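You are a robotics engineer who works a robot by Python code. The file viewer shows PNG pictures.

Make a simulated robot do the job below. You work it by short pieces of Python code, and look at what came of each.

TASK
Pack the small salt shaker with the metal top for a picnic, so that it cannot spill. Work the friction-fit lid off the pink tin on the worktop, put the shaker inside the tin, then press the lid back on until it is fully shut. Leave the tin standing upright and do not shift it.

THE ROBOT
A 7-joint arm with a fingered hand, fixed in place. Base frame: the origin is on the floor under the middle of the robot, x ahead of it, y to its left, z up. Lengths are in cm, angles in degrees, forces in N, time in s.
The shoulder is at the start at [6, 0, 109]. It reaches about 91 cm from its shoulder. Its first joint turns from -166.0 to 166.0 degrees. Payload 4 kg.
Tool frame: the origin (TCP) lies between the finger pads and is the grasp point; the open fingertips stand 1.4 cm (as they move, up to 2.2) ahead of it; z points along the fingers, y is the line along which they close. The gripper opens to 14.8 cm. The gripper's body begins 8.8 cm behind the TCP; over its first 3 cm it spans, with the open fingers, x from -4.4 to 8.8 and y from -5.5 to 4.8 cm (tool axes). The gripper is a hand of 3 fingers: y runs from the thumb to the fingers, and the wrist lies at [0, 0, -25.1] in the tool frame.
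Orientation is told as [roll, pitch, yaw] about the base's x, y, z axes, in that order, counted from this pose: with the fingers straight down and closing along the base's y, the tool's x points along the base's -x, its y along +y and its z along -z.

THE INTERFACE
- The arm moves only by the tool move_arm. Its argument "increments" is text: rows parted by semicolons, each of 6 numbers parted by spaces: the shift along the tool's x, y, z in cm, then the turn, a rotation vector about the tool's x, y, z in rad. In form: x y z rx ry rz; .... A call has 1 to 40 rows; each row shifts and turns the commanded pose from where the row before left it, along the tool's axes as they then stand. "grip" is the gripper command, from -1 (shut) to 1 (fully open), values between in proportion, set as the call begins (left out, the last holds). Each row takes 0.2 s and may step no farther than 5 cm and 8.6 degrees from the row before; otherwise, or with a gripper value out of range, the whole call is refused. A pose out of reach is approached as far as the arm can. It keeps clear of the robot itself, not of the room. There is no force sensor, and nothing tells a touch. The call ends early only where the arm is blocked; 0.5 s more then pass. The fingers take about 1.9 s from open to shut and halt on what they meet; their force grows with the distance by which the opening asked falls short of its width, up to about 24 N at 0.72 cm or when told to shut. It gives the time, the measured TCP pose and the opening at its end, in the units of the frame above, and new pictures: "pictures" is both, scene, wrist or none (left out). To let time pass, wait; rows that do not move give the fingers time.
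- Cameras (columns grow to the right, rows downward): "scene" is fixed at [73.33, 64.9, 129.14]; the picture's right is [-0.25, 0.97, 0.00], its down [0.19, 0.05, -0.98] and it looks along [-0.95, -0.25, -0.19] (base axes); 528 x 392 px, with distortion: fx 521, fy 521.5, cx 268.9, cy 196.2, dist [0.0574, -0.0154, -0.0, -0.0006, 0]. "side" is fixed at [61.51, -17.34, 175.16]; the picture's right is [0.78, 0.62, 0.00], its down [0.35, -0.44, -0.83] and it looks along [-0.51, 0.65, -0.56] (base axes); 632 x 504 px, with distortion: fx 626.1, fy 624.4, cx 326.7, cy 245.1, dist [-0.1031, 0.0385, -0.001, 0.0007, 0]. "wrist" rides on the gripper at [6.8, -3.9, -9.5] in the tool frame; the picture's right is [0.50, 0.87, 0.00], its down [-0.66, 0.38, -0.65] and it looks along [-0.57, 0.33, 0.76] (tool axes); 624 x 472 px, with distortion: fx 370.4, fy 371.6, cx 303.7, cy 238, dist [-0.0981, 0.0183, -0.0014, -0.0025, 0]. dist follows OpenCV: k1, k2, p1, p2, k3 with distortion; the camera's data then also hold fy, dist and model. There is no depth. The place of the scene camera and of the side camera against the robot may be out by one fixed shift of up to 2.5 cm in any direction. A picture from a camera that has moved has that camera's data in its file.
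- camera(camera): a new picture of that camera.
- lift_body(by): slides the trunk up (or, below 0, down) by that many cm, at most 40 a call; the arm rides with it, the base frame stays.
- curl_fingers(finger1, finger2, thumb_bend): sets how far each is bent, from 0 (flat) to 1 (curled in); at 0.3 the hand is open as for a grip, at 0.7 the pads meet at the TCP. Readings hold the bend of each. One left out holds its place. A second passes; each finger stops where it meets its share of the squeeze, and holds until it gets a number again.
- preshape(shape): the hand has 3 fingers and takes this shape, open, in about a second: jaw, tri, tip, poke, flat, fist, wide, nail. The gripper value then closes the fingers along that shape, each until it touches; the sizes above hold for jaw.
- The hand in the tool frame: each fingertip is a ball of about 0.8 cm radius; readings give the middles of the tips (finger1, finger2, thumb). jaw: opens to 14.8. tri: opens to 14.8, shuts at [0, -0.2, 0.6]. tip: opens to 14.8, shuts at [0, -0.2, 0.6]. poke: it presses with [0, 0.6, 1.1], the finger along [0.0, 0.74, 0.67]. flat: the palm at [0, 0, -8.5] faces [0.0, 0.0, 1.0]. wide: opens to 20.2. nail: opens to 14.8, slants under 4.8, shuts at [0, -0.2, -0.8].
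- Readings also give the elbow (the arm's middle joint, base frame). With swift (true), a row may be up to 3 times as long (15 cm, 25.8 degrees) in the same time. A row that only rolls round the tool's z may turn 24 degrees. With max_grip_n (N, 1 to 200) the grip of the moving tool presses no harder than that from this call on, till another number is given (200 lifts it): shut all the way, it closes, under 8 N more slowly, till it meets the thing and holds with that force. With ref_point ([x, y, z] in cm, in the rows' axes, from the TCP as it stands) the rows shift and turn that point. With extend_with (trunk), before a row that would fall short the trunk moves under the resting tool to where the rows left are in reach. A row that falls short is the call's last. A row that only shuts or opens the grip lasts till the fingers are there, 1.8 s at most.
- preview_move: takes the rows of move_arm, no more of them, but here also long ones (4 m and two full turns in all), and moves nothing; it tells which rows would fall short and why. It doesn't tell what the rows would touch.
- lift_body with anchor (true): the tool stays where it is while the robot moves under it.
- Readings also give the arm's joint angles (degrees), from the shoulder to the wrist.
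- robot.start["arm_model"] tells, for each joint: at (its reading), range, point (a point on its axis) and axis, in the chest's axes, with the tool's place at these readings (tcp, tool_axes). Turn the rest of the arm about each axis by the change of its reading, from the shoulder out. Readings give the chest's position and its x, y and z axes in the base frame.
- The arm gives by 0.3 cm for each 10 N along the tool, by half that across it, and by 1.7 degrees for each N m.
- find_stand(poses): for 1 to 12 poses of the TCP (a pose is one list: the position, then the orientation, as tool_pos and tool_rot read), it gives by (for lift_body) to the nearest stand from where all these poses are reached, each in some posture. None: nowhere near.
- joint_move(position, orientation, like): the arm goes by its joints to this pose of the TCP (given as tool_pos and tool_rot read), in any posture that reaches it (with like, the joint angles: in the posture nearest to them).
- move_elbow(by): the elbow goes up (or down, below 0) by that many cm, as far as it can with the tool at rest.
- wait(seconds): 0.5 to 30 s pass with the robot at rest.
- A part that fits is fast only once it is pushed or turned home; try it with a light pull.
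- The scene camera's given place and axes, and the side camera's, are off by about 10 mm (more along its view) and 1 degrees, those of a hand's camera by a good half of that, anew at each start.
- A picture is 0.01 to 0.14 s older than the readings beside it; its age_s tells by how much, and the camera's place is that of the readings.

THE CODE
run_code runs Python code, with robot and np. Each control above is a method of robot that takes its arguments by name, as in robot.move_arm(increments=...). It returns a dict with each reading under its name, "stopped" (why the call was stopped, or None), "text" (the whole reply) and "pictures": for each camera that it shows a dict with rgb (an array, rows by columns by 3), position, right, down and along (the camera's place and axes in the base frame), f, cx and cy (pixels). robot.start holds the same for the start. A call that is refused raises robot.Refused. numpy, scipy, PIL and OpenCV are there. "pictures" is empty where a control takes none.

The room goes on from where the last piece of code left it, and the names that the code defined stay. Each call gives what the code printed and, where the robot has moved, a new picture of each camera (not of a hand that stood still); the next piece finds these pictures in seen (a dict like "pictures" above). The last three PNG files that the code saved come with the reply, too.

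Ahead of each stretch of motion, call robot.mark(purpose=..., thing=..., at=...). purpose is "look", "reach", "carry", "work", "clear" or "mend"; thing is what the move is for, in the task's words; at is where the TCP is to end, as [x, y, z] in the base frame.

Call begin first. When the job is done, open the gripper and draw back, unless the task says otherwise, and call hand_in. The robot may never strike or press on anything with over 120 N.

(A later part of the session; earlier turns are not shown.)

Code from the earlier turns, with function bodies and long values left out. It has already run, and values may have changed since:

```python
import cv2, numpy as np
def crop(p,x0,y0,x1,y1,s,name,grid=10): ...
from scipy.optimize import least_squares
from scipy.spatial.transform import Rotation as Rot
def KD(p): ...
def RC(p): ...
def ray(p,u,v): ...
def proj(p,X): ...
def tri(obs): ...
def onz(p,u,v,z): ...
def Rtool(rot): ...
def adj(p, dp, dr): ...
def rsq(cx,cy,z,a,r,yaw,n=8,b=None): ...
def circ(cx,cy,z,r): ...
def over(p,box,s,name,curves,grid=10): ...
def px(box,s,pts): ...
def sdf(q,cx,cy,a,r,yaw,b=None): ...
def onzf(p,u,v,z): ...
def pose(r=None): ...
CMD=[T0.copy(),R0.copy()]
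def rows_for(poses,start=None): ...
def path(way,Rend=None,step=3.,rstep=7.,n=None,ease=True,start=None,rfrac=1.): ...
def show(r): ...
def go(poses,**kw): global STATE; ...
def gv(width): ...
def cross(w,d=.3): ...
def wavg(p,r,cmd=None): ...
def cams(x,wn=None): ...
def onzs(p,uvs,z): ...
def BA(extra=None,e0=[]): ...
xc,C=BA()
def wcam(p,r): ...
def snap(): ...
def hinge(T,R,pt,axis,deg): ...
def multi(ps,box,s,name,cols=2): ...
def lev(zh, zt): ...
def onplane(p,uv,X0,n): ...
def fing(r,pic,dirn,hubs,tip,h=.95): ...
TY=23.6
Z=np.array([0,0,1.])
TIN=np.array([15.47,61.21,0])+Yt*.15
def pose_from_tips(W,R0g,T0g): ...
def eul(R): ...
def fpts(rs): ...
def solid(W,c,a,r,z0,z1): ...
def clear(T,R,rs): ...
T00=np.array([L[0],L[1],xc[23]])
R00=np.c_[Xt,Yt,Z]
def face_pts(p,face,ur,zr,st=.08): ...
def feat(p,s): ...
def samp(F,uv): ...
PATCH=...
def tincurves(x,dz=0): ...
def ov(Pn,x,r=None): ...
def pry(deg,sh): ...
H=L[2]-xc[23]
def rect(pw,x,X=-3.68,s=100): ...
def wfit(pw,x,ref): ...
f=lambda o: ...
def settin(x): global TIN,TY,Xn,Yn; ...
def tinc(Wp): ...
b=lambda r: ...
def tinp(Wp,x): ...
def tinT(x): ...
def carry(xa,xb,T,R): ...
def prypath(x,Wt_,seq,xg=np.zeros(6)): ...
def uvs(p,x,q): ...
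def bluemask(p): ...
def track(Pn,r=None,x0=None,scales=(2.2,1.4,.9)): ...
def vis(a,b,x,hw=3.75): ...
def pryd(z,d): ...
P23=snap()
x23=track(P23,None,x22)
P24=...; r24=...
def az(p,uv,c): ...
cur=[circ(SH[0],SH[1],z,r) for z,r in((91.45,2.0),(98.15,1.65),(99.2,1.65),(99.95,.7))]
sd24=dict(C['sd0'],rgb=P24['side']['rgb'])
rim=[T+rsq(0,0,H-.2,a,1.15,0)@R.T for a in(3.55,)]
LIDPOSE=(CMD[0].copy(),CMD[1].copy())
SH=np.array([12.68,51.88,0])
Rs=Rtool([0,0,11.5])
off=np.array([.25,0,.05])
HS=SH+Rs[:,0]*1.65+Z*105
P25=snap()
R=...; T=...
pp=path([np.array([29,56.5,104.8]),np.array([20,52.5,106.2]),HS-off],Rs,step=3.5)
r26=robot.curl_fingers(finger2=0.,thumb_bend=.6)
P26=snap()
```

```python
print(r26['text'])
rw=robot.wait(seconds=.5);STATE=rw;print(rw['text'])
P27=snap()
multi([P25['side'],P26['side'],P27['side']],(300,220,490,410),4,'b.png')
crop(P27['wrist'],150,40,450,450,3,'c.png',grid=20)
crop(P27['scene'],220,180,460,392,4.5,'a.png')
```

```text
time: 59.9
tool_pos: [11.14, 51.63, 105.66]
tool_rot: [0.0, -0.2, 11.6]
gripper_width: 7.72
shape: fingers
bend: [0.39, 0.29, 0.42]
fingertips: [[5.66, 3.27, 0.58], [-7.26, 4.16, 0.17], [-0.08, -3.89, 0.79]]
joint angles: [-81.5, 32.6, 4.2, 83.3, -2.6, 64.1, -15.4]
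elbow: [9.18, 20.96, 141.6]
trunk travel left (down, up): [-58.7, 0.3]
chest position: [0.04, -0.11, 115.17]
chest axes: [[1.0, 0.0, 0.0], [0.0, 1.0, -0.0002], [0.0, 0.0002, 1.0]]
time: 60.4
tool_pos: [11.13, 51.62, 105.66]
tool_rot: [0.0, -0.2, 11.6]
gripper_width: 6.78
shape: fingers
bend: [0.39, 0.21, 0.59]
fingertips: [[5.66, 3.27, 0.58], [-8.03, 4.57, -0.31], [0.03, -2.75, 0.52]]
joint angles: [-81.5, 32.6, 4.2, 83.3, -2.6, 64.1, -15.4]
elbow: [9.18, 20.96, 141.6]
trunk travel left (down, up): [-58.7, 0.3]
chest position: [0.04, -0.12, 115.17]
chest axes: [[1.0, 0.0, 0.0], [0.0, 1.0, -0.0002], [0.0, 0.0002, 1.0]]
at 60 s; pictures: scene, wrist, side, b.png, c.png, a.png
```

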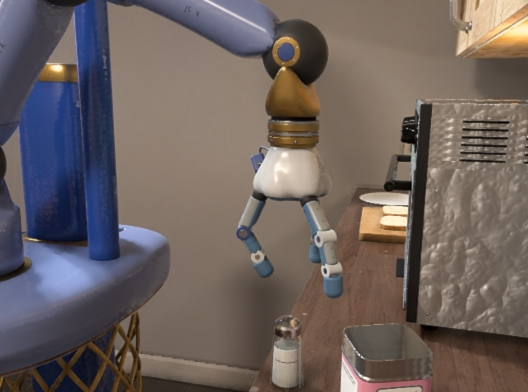

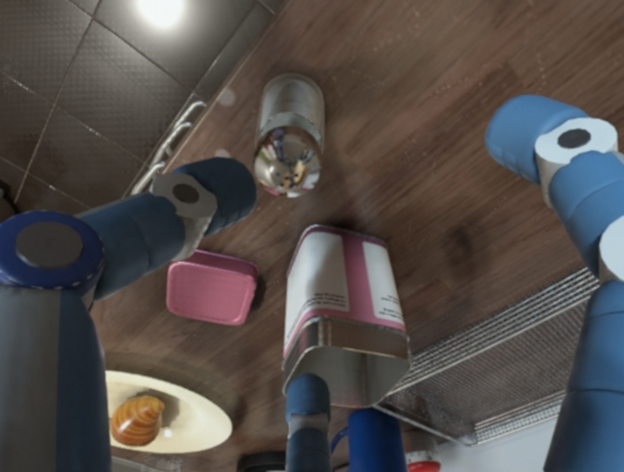

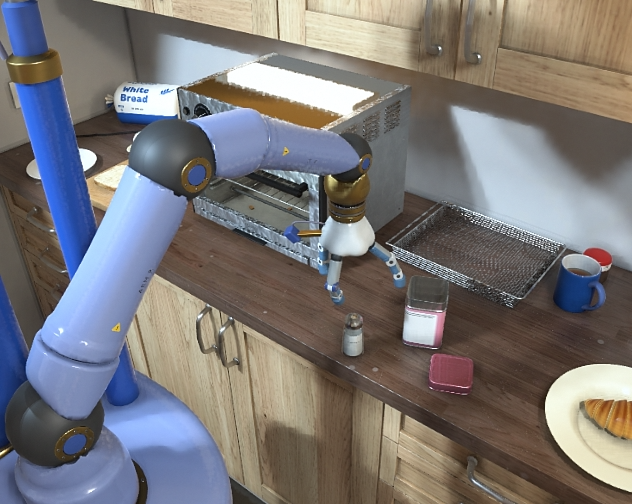

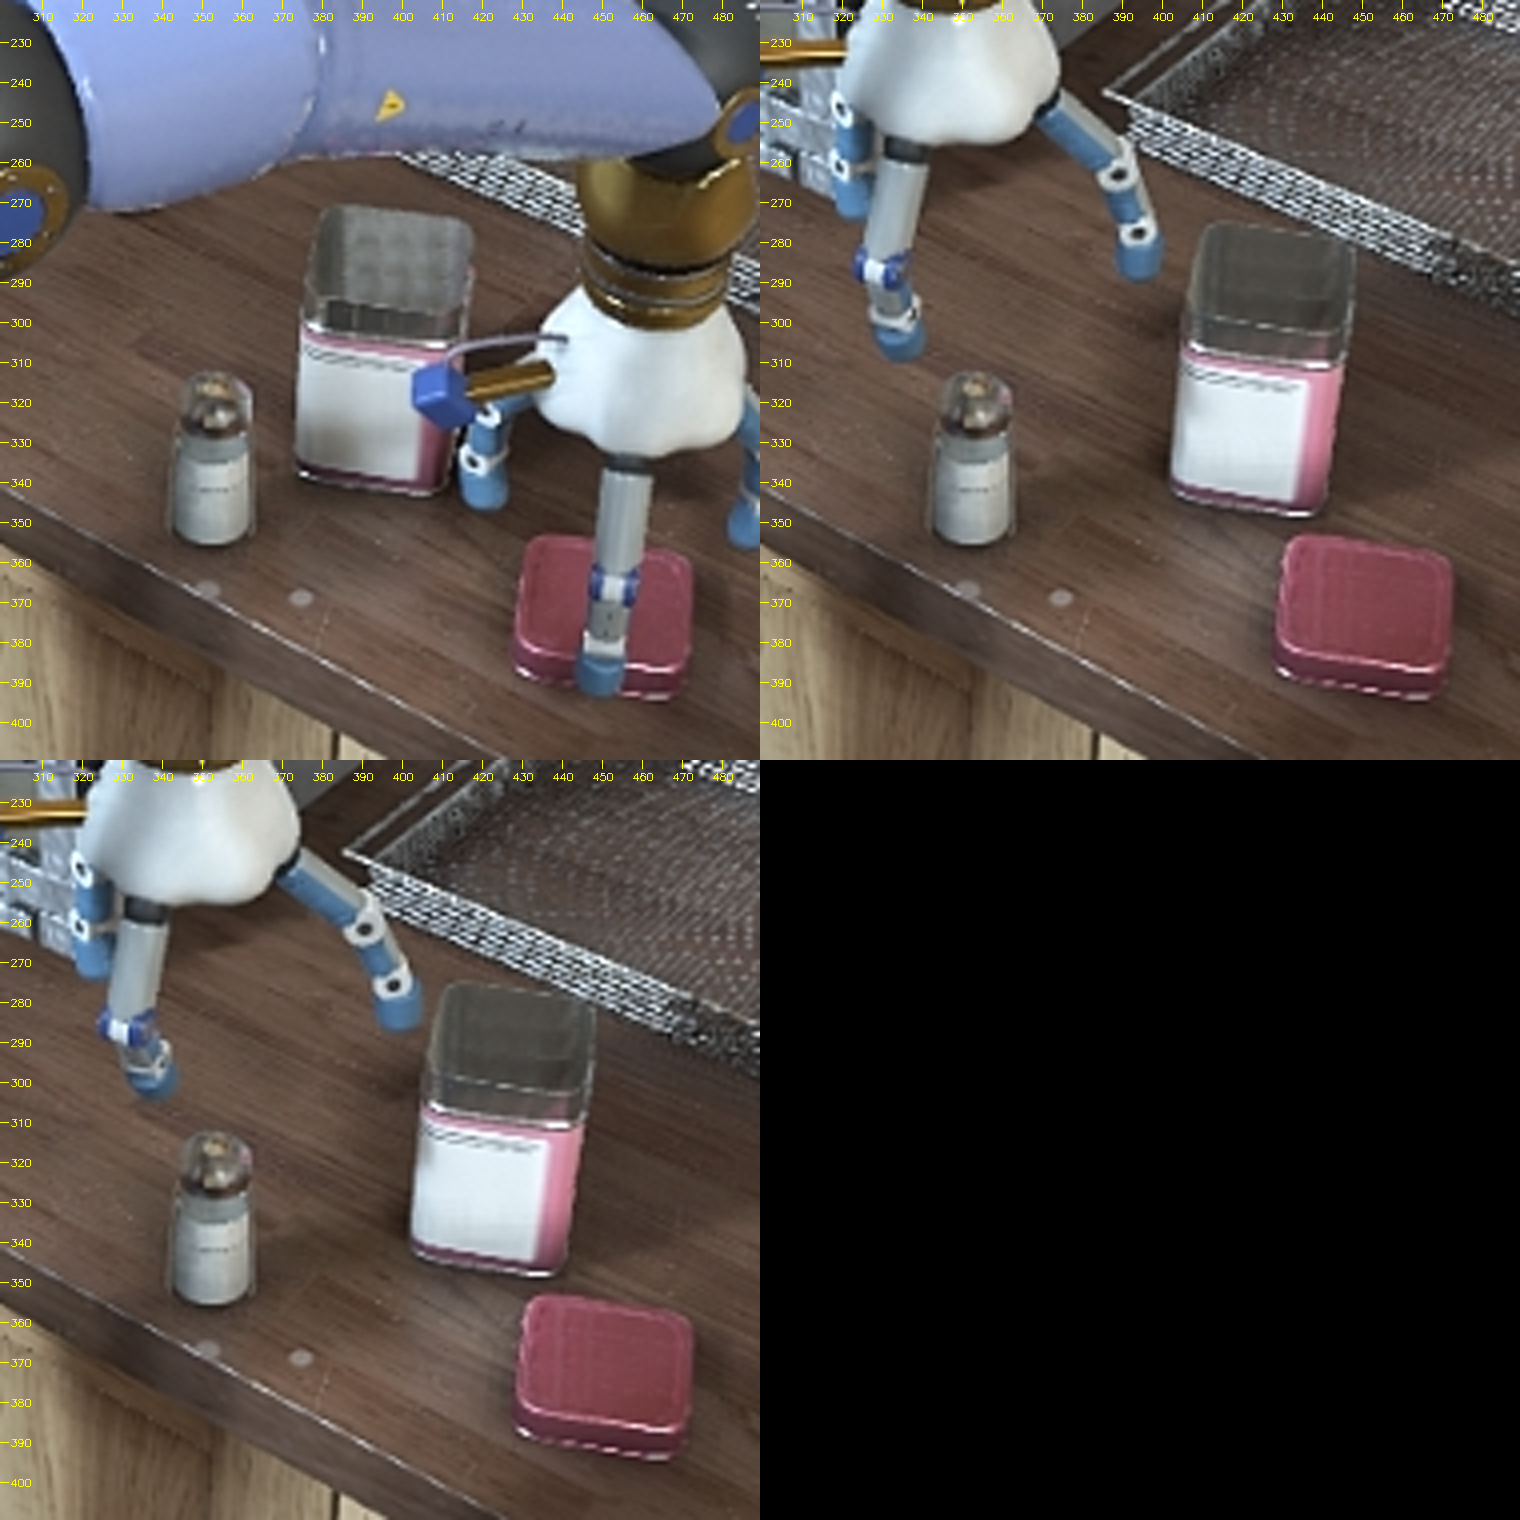

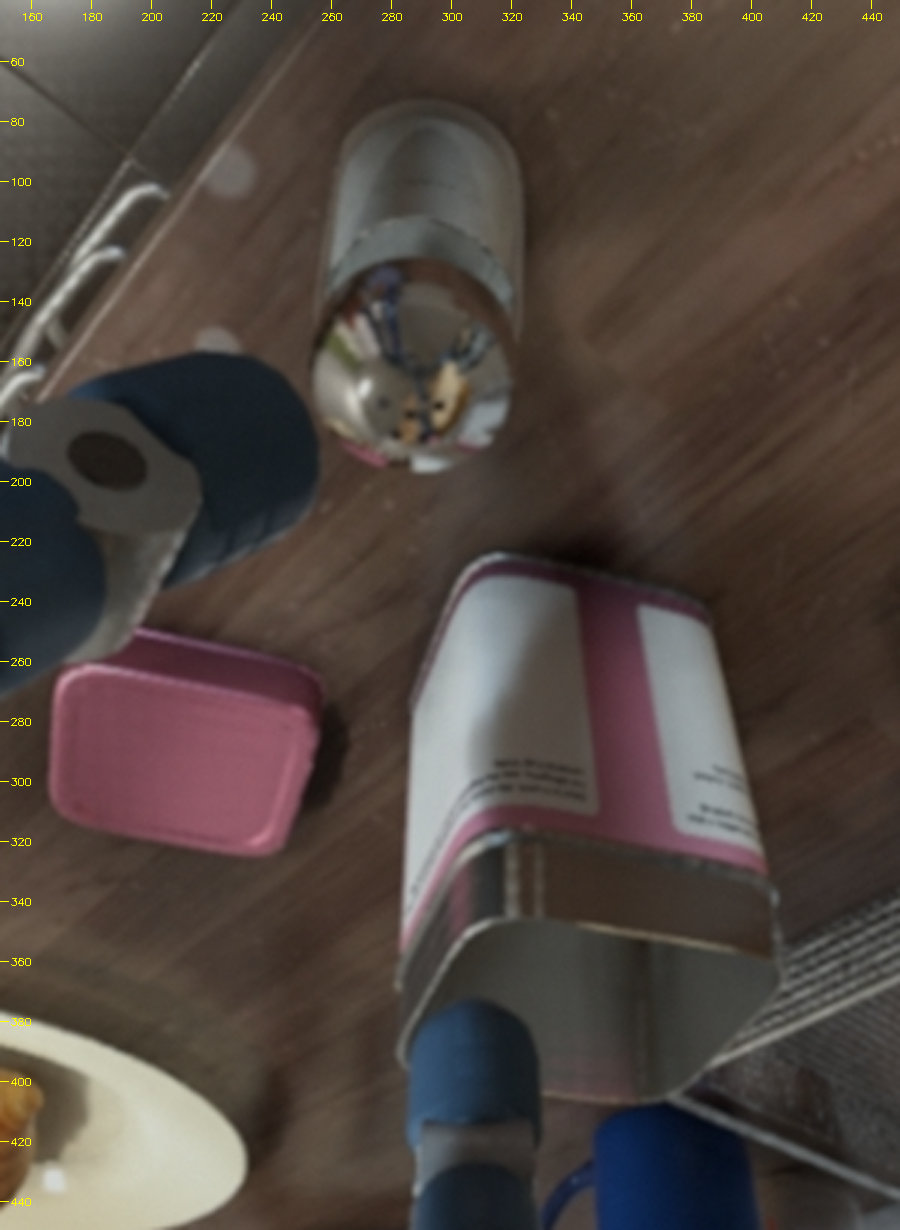

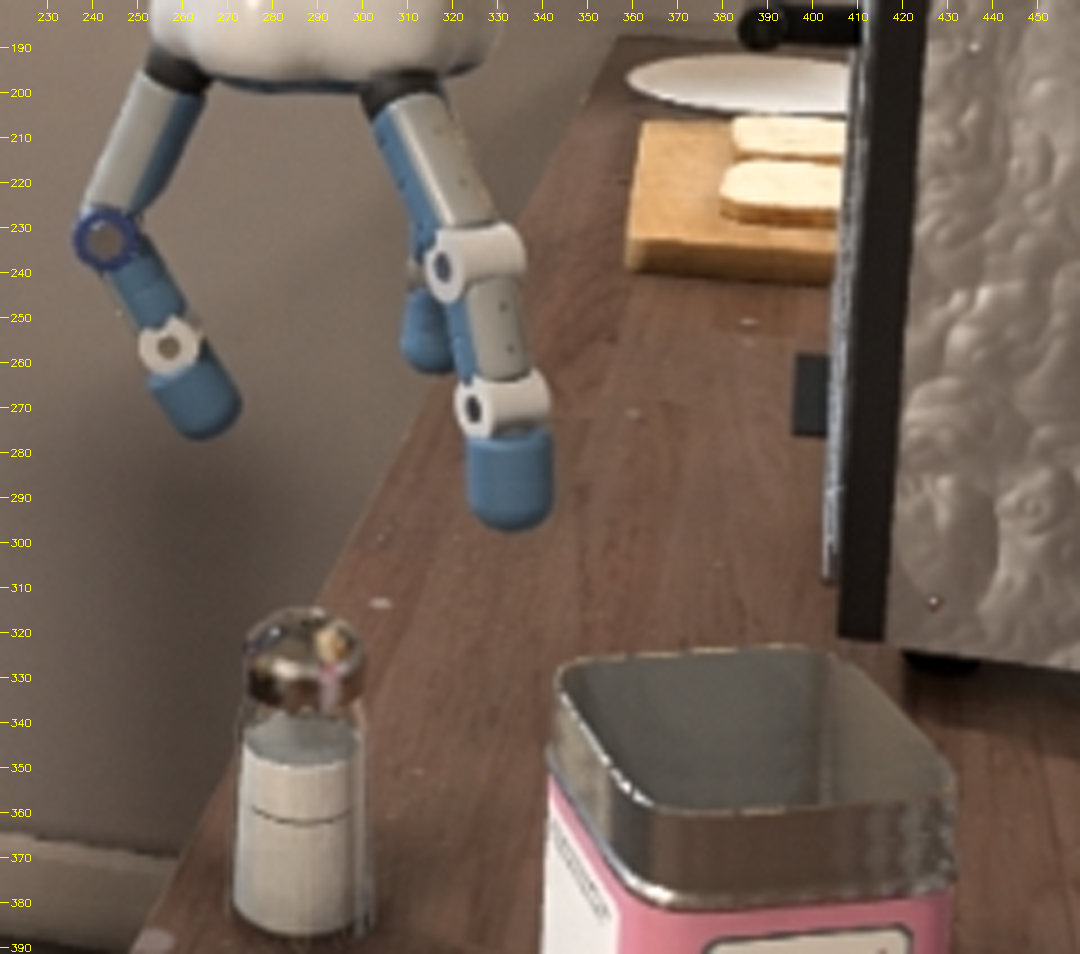

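```python
w27=wcam(P27['wrist'],rw)
rimobs={'sc0':px((220,180),4.5,[(558,685),(600,659),(700,652),(800,647),(840,657),(900,722),(952,780),(920,800),(800,808),(690,814),(640,806),(600,752)]),
 'w':px((150,40),3,[(530,919),(640,934),(750,953),(779,980),(740,1035),(690,1090),(640,1103),(560,1098),(402,1045),(440,970),(475,928)]),
 'sd0':[]}
def f(x):
    o=[]
    for n,c in(('sc0',C['sc0']),('w',w27)): o.append(sdf(onzs(c,rimobs[n],x[3]),x[0],x[1],3.55,1.15,x[2]))
    return np.concatenate(o)
s=least_squares(f,[20.5,63.5,25,102.65]);print(s.x.round(2),np.abs(s.fun).max().round(2))
xn=np.r_[R00.T@(np.r_[s.x[:2],T00[2]]-T00),0,0,s.x[2]-23.6];print(xn.round(2))
PATCH_all=PATCH;PATCH=[PATCH_all[2]]
x27=track(P27,None,xn,scales=(1.4,.9));x25=track(P25,None,x23,scales=(1.4,.9));PATCH=PATCH_all
print('shift in base frame',(R00@(xn[:3]-x23[:3])).round(2),np.linalg.norm(xn[:2]-x23[:2]).round(2),'from start',np.linalg.norm(xn[:2]).round(2))
T,R=tinT(xn);rim=[T+rsq(0,0,H-.32,3.55,1.15,0)@R.T,T+rsq(0,0,.1,3.65,1.2,0)@R.T]
over(dict(C['sd0'],rgb=P27['side']['rgb']),(335,262,485,402),7,'b.png',rim+cur)
over(w27,(150,40,450,450),3,'c.png',rim+cur,grid=20)
settin(x23)
pp_all=path([np.array([29,56.5,104.8]),np.array([20,52.5,106.2]),HS-off],Rs,n=60,start=[np.array([30,57.5,95.2]),LIDPOSE[1]])
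print('least planned clearance to the tin',min(clear(T+off,R,[6.6]*3)[:,:2].min() for T,R in pp_all))
for nm,box,k in(('lid',(425,350,475,396),'side'),('shaker',(340,310,366,358),'side')):
    a=P26[k]['rgb'][box[1]:box[3],box[0]:box[2]].mean(2).astype(np.float32);b_=(P25 if nm!='lid' else P27)[k]['rgb'][box[1]:box[3],box[0]:box[2]].mean(2).astype(np.float32);print(nm,cv2.phaseCorrelate(a,b_)[0])
```

```text
[ 20.8   63.61  24.96 102.65] 0.25
[5.85 0.06 0.   0.   0.   1.36]
tin base shift (Xt,Yt,z) [ 5.75  0.54 -0.45] rot [-0.5  0.3  2. ] 0.63
tin base shift (Xt,Yt,z) [0.33 0.27 0.02] rot [ 0.8 -0.2 -0.7] 0.6
shift in base frame [ 5.21  2.11 -0.  ] 5.62 from start 5.85
least planned clearance to the tin 1.91
lid (0.017341801708521842, -0.007424192284567255)
shaker (0.34808557171900567, 0.12833546562750797)
at 60 s; pictures: b.png, c.png
```

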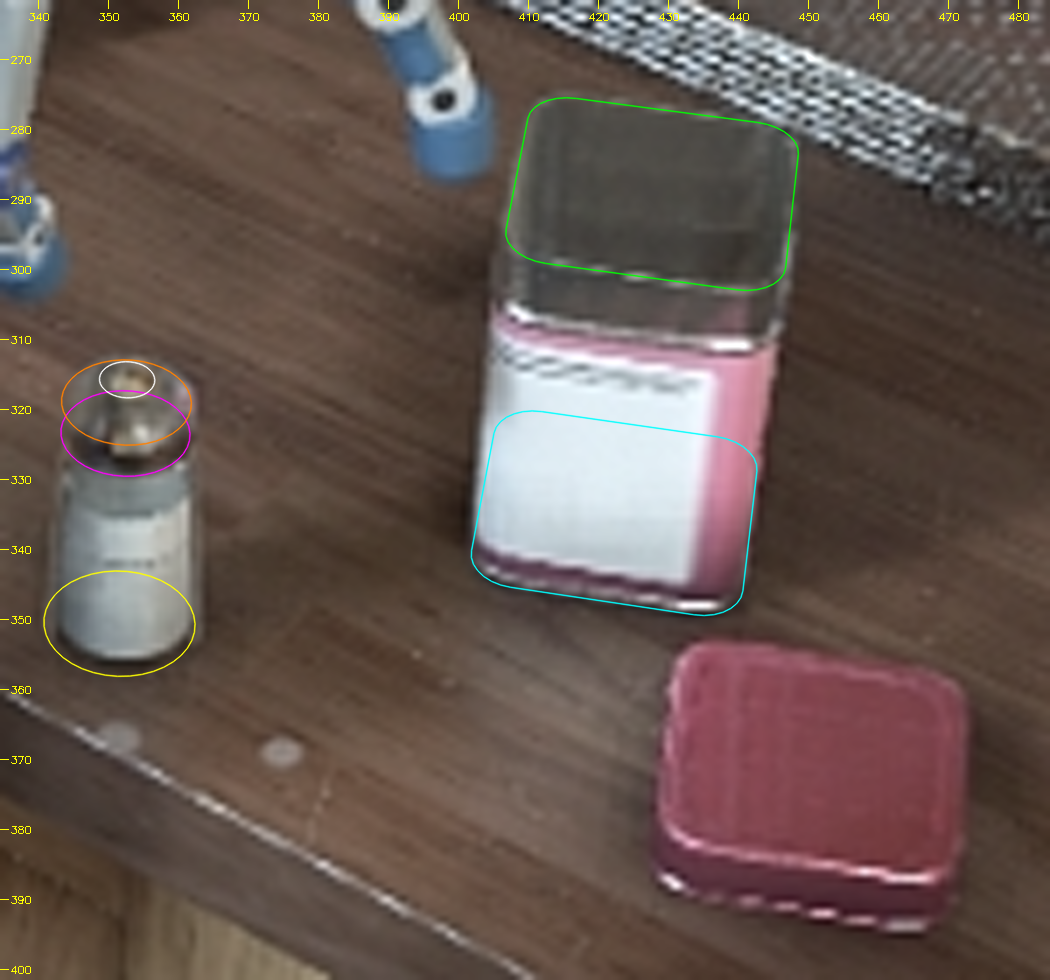

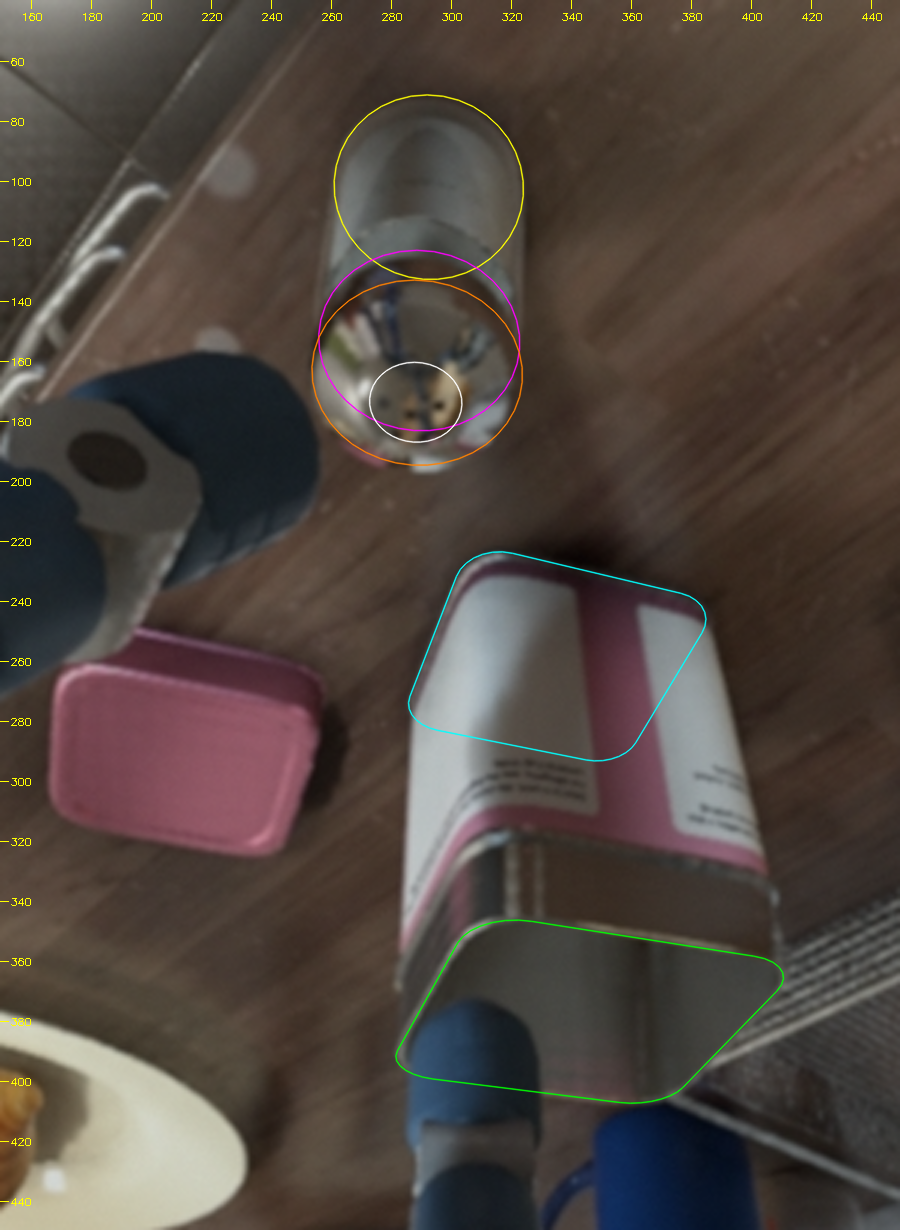

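```python
xn=np.array([5.85,.1,0,0,0,1.4]);settin(xn);print(TIN,TY)
SH=np.array([12.68,51.92,0])
Rv=Rtool([0,0,TY-45]);Rg=Rv@Rot.from_rotvec([np.radians(-5),0,0]).as_matrix();print(eul(Rg),-Rg[:,2])
CAPT=np.array([0,1.25,.62])
GS=SH+Z*98.9-Rg@CAPT;off=np.array([.3,.05,.07])
pp=path([GS+[0,0,4]-off,GS-off],Rg,n=10,rfrac=.7)
for T,R in pp: print(T.round(1),clear(T+off,R,[3.6]*3)[:,2])
top_=TIN+Z*111.4-Rg@CAPT*np.array([1,1,0])
print(robot.preview_move(increments=rows_for(pp+path([GS+[0,0,12],top_,top_-[0,0,10]],start=list(pp[-1]))))['text'])
robot.mark(purpose='reach',thing='salt shaker',at=GS.round(1).tolist())
r28=go(pp,grip=gv(5.8),max_grip_n=9);print(GS)
P28=snap()
cur=[circ(SH[0],SH[1],z,r) for z,r in((91.45,2.0),(98.15,1.62),(99.25,1.62),(99.95,.7))]
T,R=pose(r28);Wc=T+np.array(r28['fingertips'])@R.T;print(Wc.round(2))
over(dict(C['sc0'],rgb=P28['scene']['rgb']),(235,250,345,392),7,'a.png',cur);over(wcam(P28['wrist'],r28),(150,60,470,380),3,'c.png',cur,grid=20)
over(dict(C['sd0'],rgb=P28['side']['rgb']),(320,270,450,365),8,'b.png',cur+tincurves(xn,-.25)[::2])
```

```text
[20.7897464  63.64592594  0.        ] 25.0
[  5.   0. -20.] [-0.02980902 -0.08189961  0.9961947 ]
[ 11.   51.4 105.3] [4.81 4.04 4.42]
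[ 11.2  51.3 104.8] [4.27 3.61 4.07]
[ 11.5  51.  104.2] [3.56 3.05 3.64]
[ 11.7  50.8 103.5] [2.72 2.39 3.14]
[ 11.9  50.7 102.6] [1.86 1.67 2.63]
[ 11.9  50.6 101.7] [1.08 1.01 2.21]
[ 11.9  50.6 100.9] [0.52 0.52 2.04]
[ 11.9  50.6 100.2] [0.36 0.36 2.04]
[11.9 50.6 99.7] [0.36 0.36 2.04]
[11.9 50.6 99.3] [0.36 0.36 2.04]
every row is in reach
fingertips at the last pose, as now bent (base frame): [[16.4, 67.6, 101.2], [29.8, 64.0, 102.2], [19.7, 60.0, 100.7]]
{'stopped': None, 'time': 62.8, 'tool_pos': [12.18, 50.76, 99.39], 'tool_rot': [5.0, 0.1, -20.2], 'gripper_width': 5.79, 'bend': [0.54, 0.54, 0.54], 'fingertips': [[3.18, 1.85, 0.61], [-3.32, 1.82, 0.58], [0.05, -3.71, 0.58]], 'joint angles': [-87.0, 32.8, -4.7, 95.6, 2.1, 46.7, 11.9], 'elbow': [7.43, 21.11, 141.58]}
[12.23562009 50.69907623 99.40869603]
[[ 9.85 53.64 98.95]
 [15.94 51.36 98.97]
 [10.87 47.36 98.49]]
at 63 s; pictures: scene, wrist, side, a.png, c.png, b.png
```

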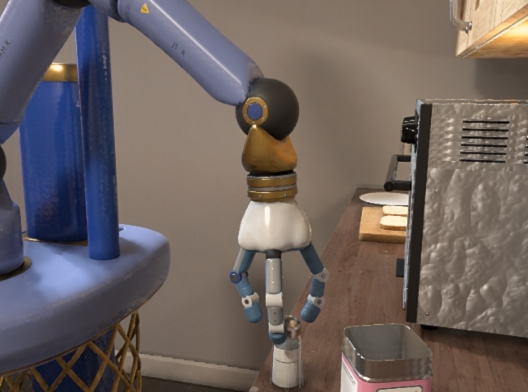

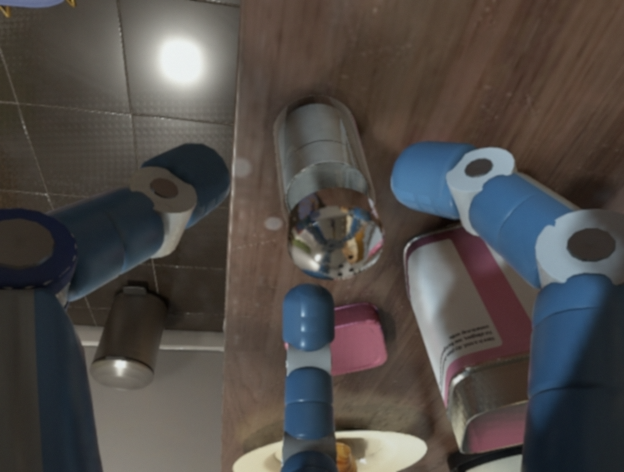

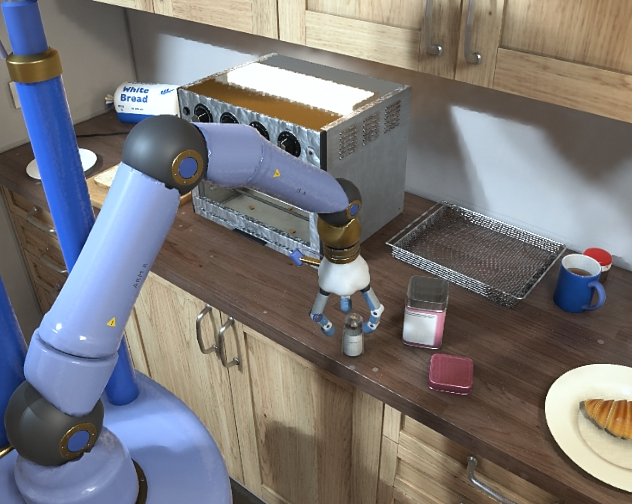

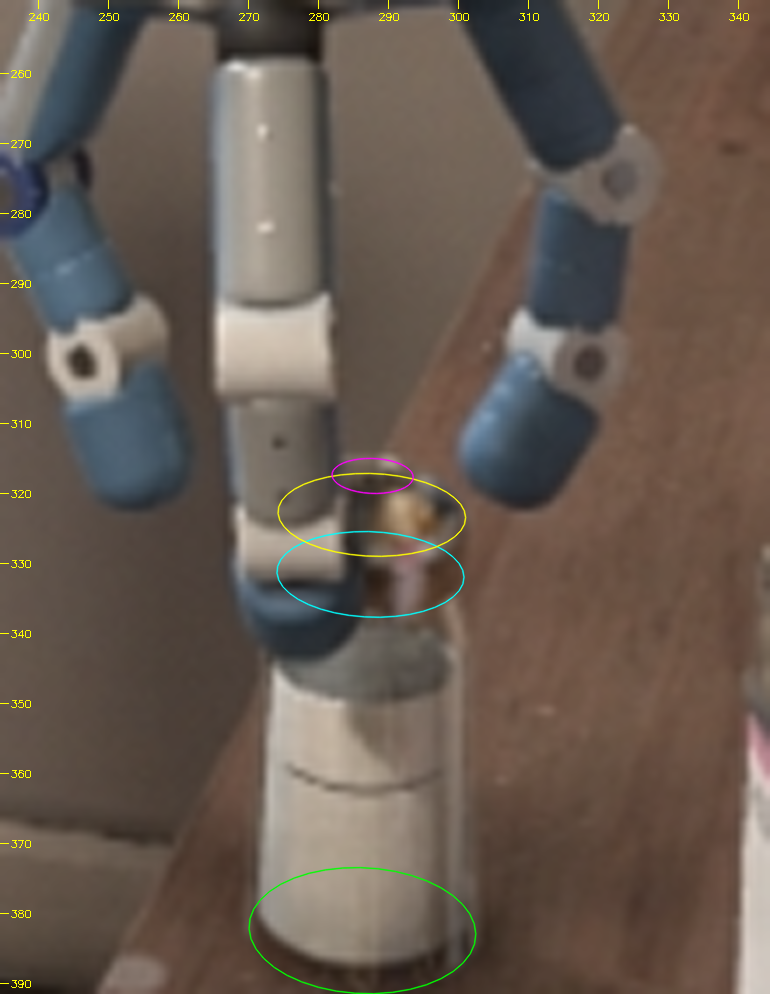

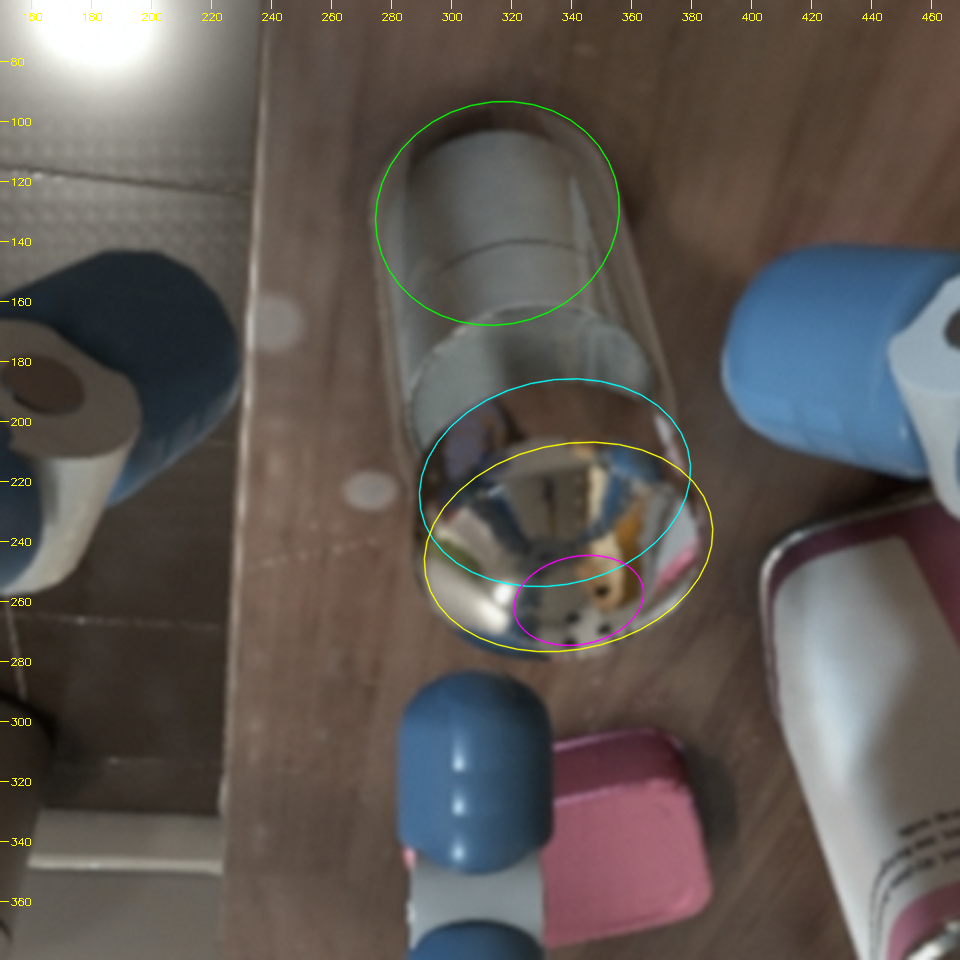

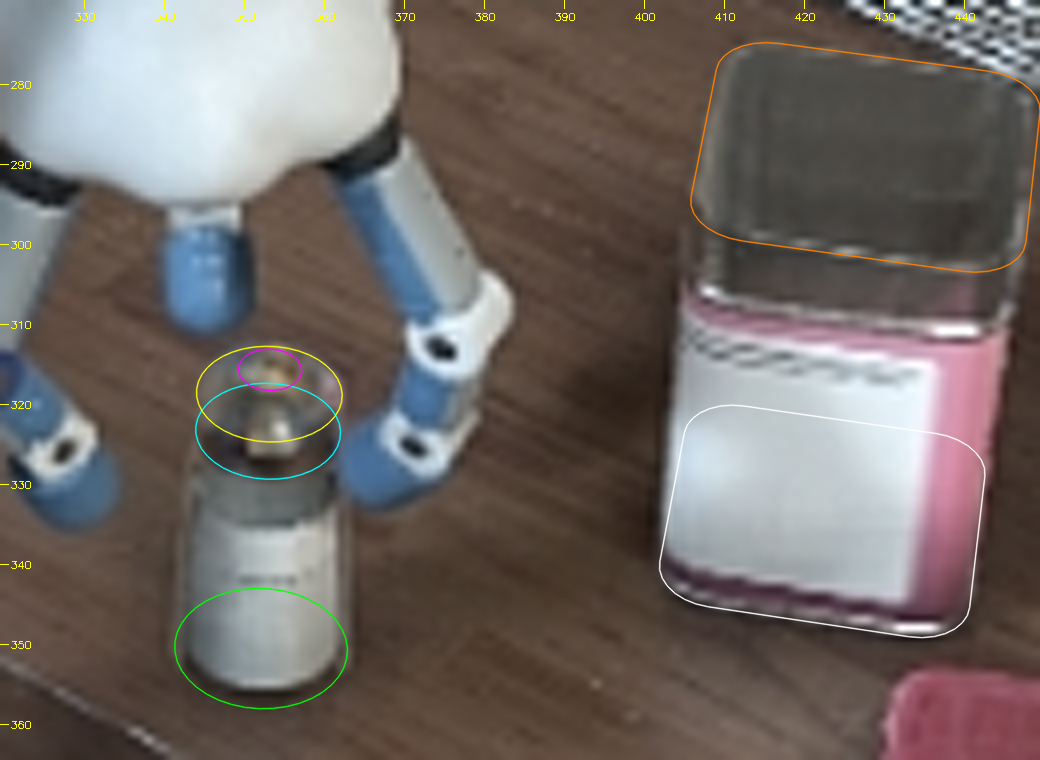

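```python
print(CMD[0], eul(CMD[1]))
print(TIN,TY,SH,CAPT,GS)
Pn=snap()
print(Pn.keys())
from PIL import Image
for k in Pn: Image.fromarray(Pn[k]['rgb']).save(f'/tmp/cur_{k}.png')
```

```text
[11.93562009 50.64907623 99.33869603] [  5.   0. -20.]
(poses, **kw)
[20.7897464  63.64592594  0.        ] 25.0 [12.68 51.92  0.  ] [0.   1.25 0.62] [12.23562009 50.69907623 99.40869603]
dict_keys(['scene', 'side', 'wrist'])
at 63 s; pictures: cur_scene.png, cur_side.png, cur_wrist.png
```

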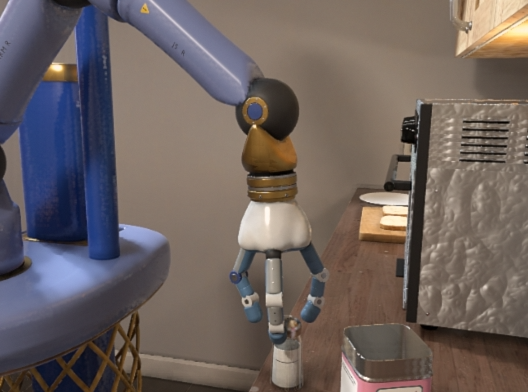

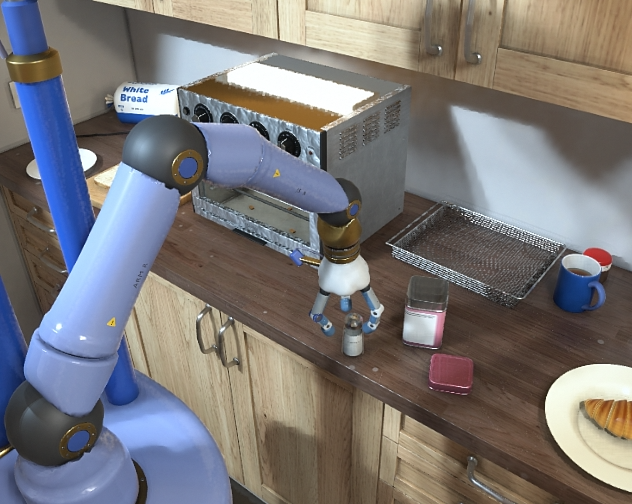

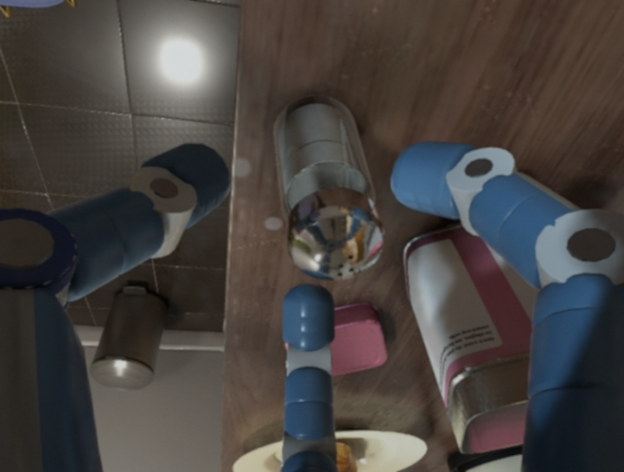

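```python
robot.mark(purpose='reach',thing='salt shaker with the metal top',at=[float(v) for v in GS])
r29=go([(CMD[0].copy(),CMD[1].copy())],grip=-1,max_grip_n=9)
print(r29['text'])
P29=snap()
multi([P28['scene'],P29['scene']],(220,260,350,392),5,'/tmp/a.png')
multi([P28['wrist'],P29['wrist']],(150,70,500,380),2,'/tmp/b.png')
multi([P28['side'],P29['side']],(300,270,400,370),6,'/tmp/c.png')
```

```text
{'stopped': None, 'time': 65.3, 'tool_pos': [12.18, 50.75, 99.37], 'tool_rot': [5.0, 0.1, -20.2], 'gripper_width': 2.28, 'bend': [0.62, 0.59, 0.68], 'fingertips': [[2.09, 1.1, 0.54], [-2.39, 1.29, 0.59], [0.0, -0.94, 0.47]], 'joint angles': [-87.0, 32.8, -4.7, 95.7, 2.1, 46.7, 11.9], 'elbow': [7.43, 21.11, 141.58]}
time: 65.3
tool_pos: [12.18, 50.75, 99.37]
tool_rot: [5.0, 0.1, -20.2]
gripper_width: 2.28
shape: jaw
bend: [0.62, 0.59, 0.68]
fingertips: [[2.09, 1.1, 0.54], [-2.39, 1.29, 0.59], [0.0, -0.94, 0.47]]
joint angles: [-87.0, 32.8, -4.7, 95.7, 2.1, 46.7, 11.9]
elbow: [7.43, 21.11, 141.58]
joints allow a turn about the tool's z of: [130.0, -230.0]
trunk travel left (down, up): [-58.7, 0.3]
chest position: [-0.08, 0.01, 115.21]
chest axes: [[1.0, 0.0, 0.0], [0.0, 1.0, -0.0003], [0.0, 0.0003, 1.0]]
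at 65 s; pictures: scene, wrist, side, b.png, t.png, c.png
```

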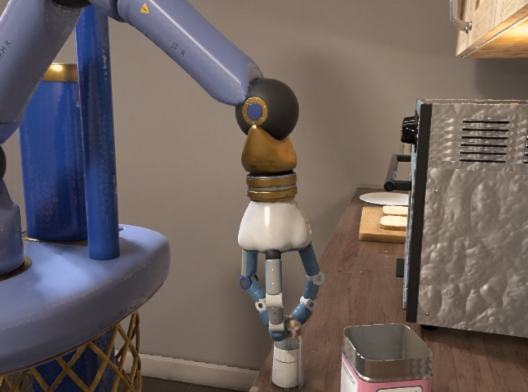

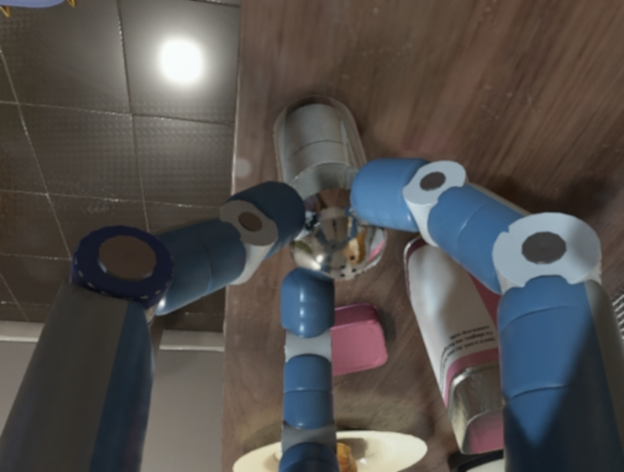

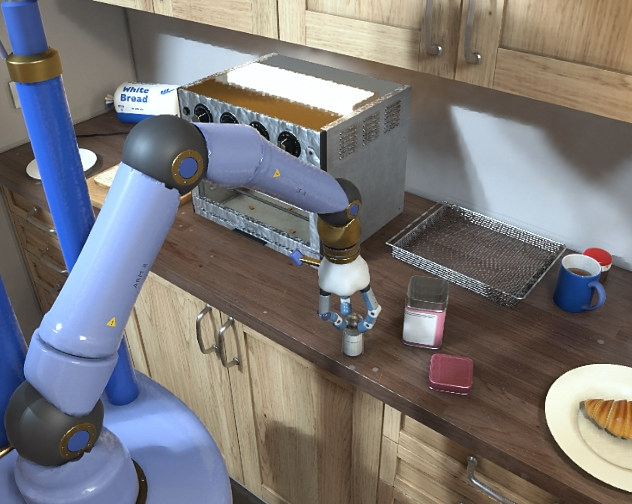

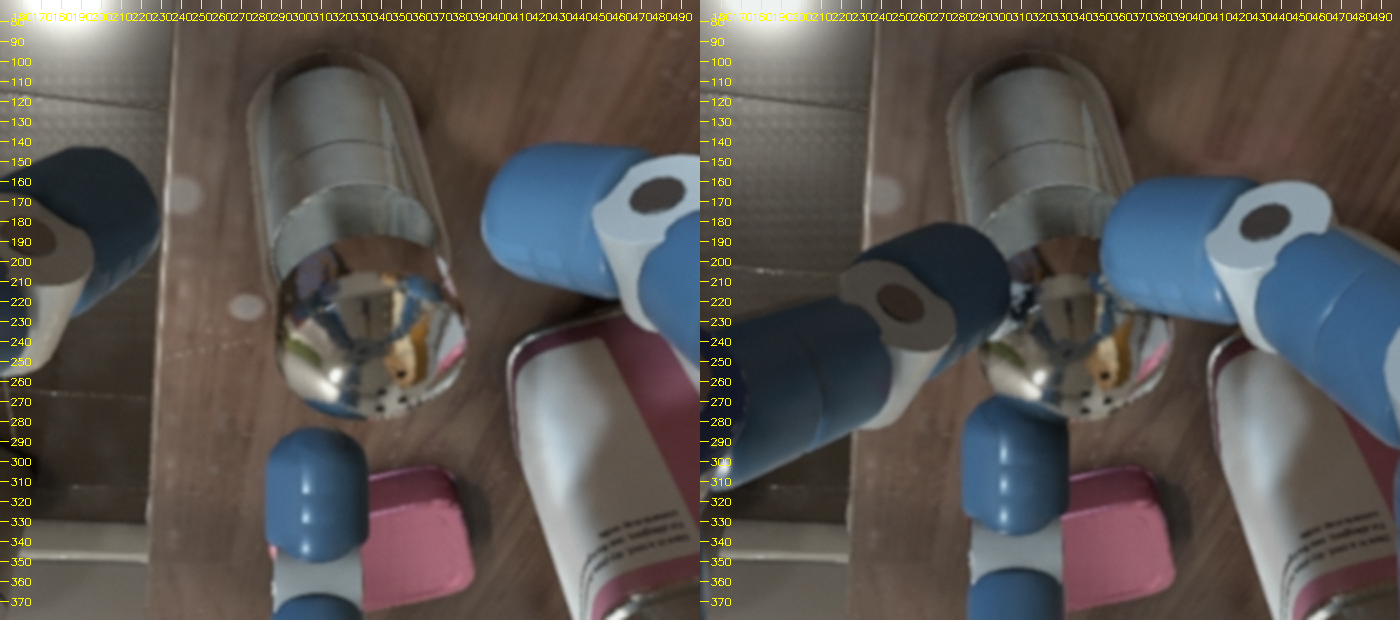

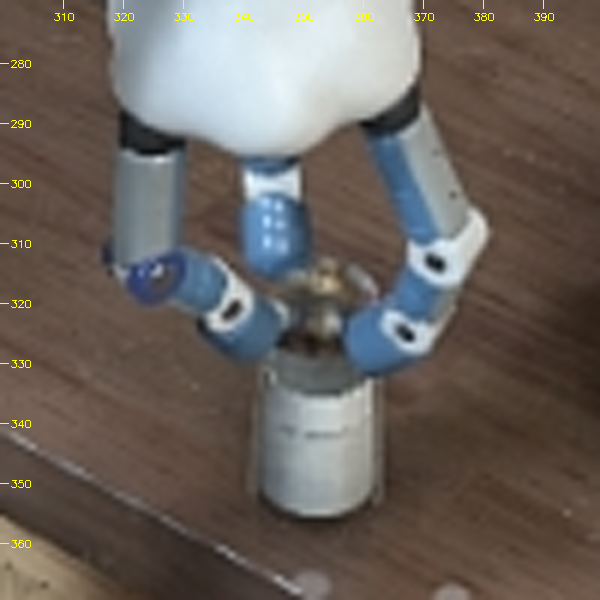

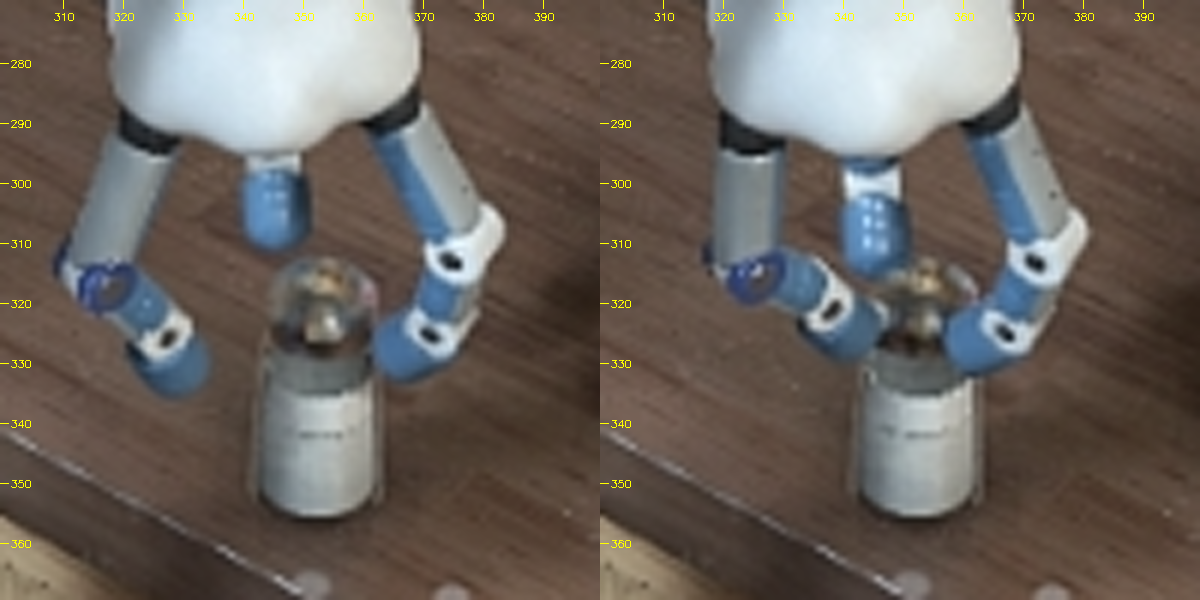

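```python
T=CMD[0].copy()
robot.mark(purpose='carry',thing='salt shaker with the metal top',at=[float(v) for v in T+Z*2.5])
r30=go(path([T+Z*2.5],step=1.0))
print(r30['fingertips'])
P30=snap()
multi([P29['wrist'],P30['wrist']],(150,70,500,380),2,'/tmp/b.png')
multi([P29['side'],P30['side']],(300,260,400,370),6,'/tmp/c.png')
multi([P29['scene'],P30['scene']],(220,260,350,392),5,'/tmp/a.png')
```

```text
{'stopped': None, 'time': 66.6, 'tool_pos': [12.12, 50.68, 101.79], 'tool_rot': [5.0, 0.2, -20.2], 'gripper_width': 2.27, 'bend': [0.62, 0.6, 0.68], 'fingertips': [[2.01, 1.12, 0.51], [-2.39, 1.29, 0.59], [0.0, -0.94, 0.47]], 'joint angles': [-87.0, 30.7, -4.6, 94.3, 1.7, 50.1, 12.3], 'elbow': [7.25, 20.26, 142.26]}
[[2.01, 1.12, 0.51], [-2.39, 1.29, 0.59], [0.0, -0.94, 0.47]]
at 67 s; pictures: scene, wrist, side, c.png, t.png, a.png
```

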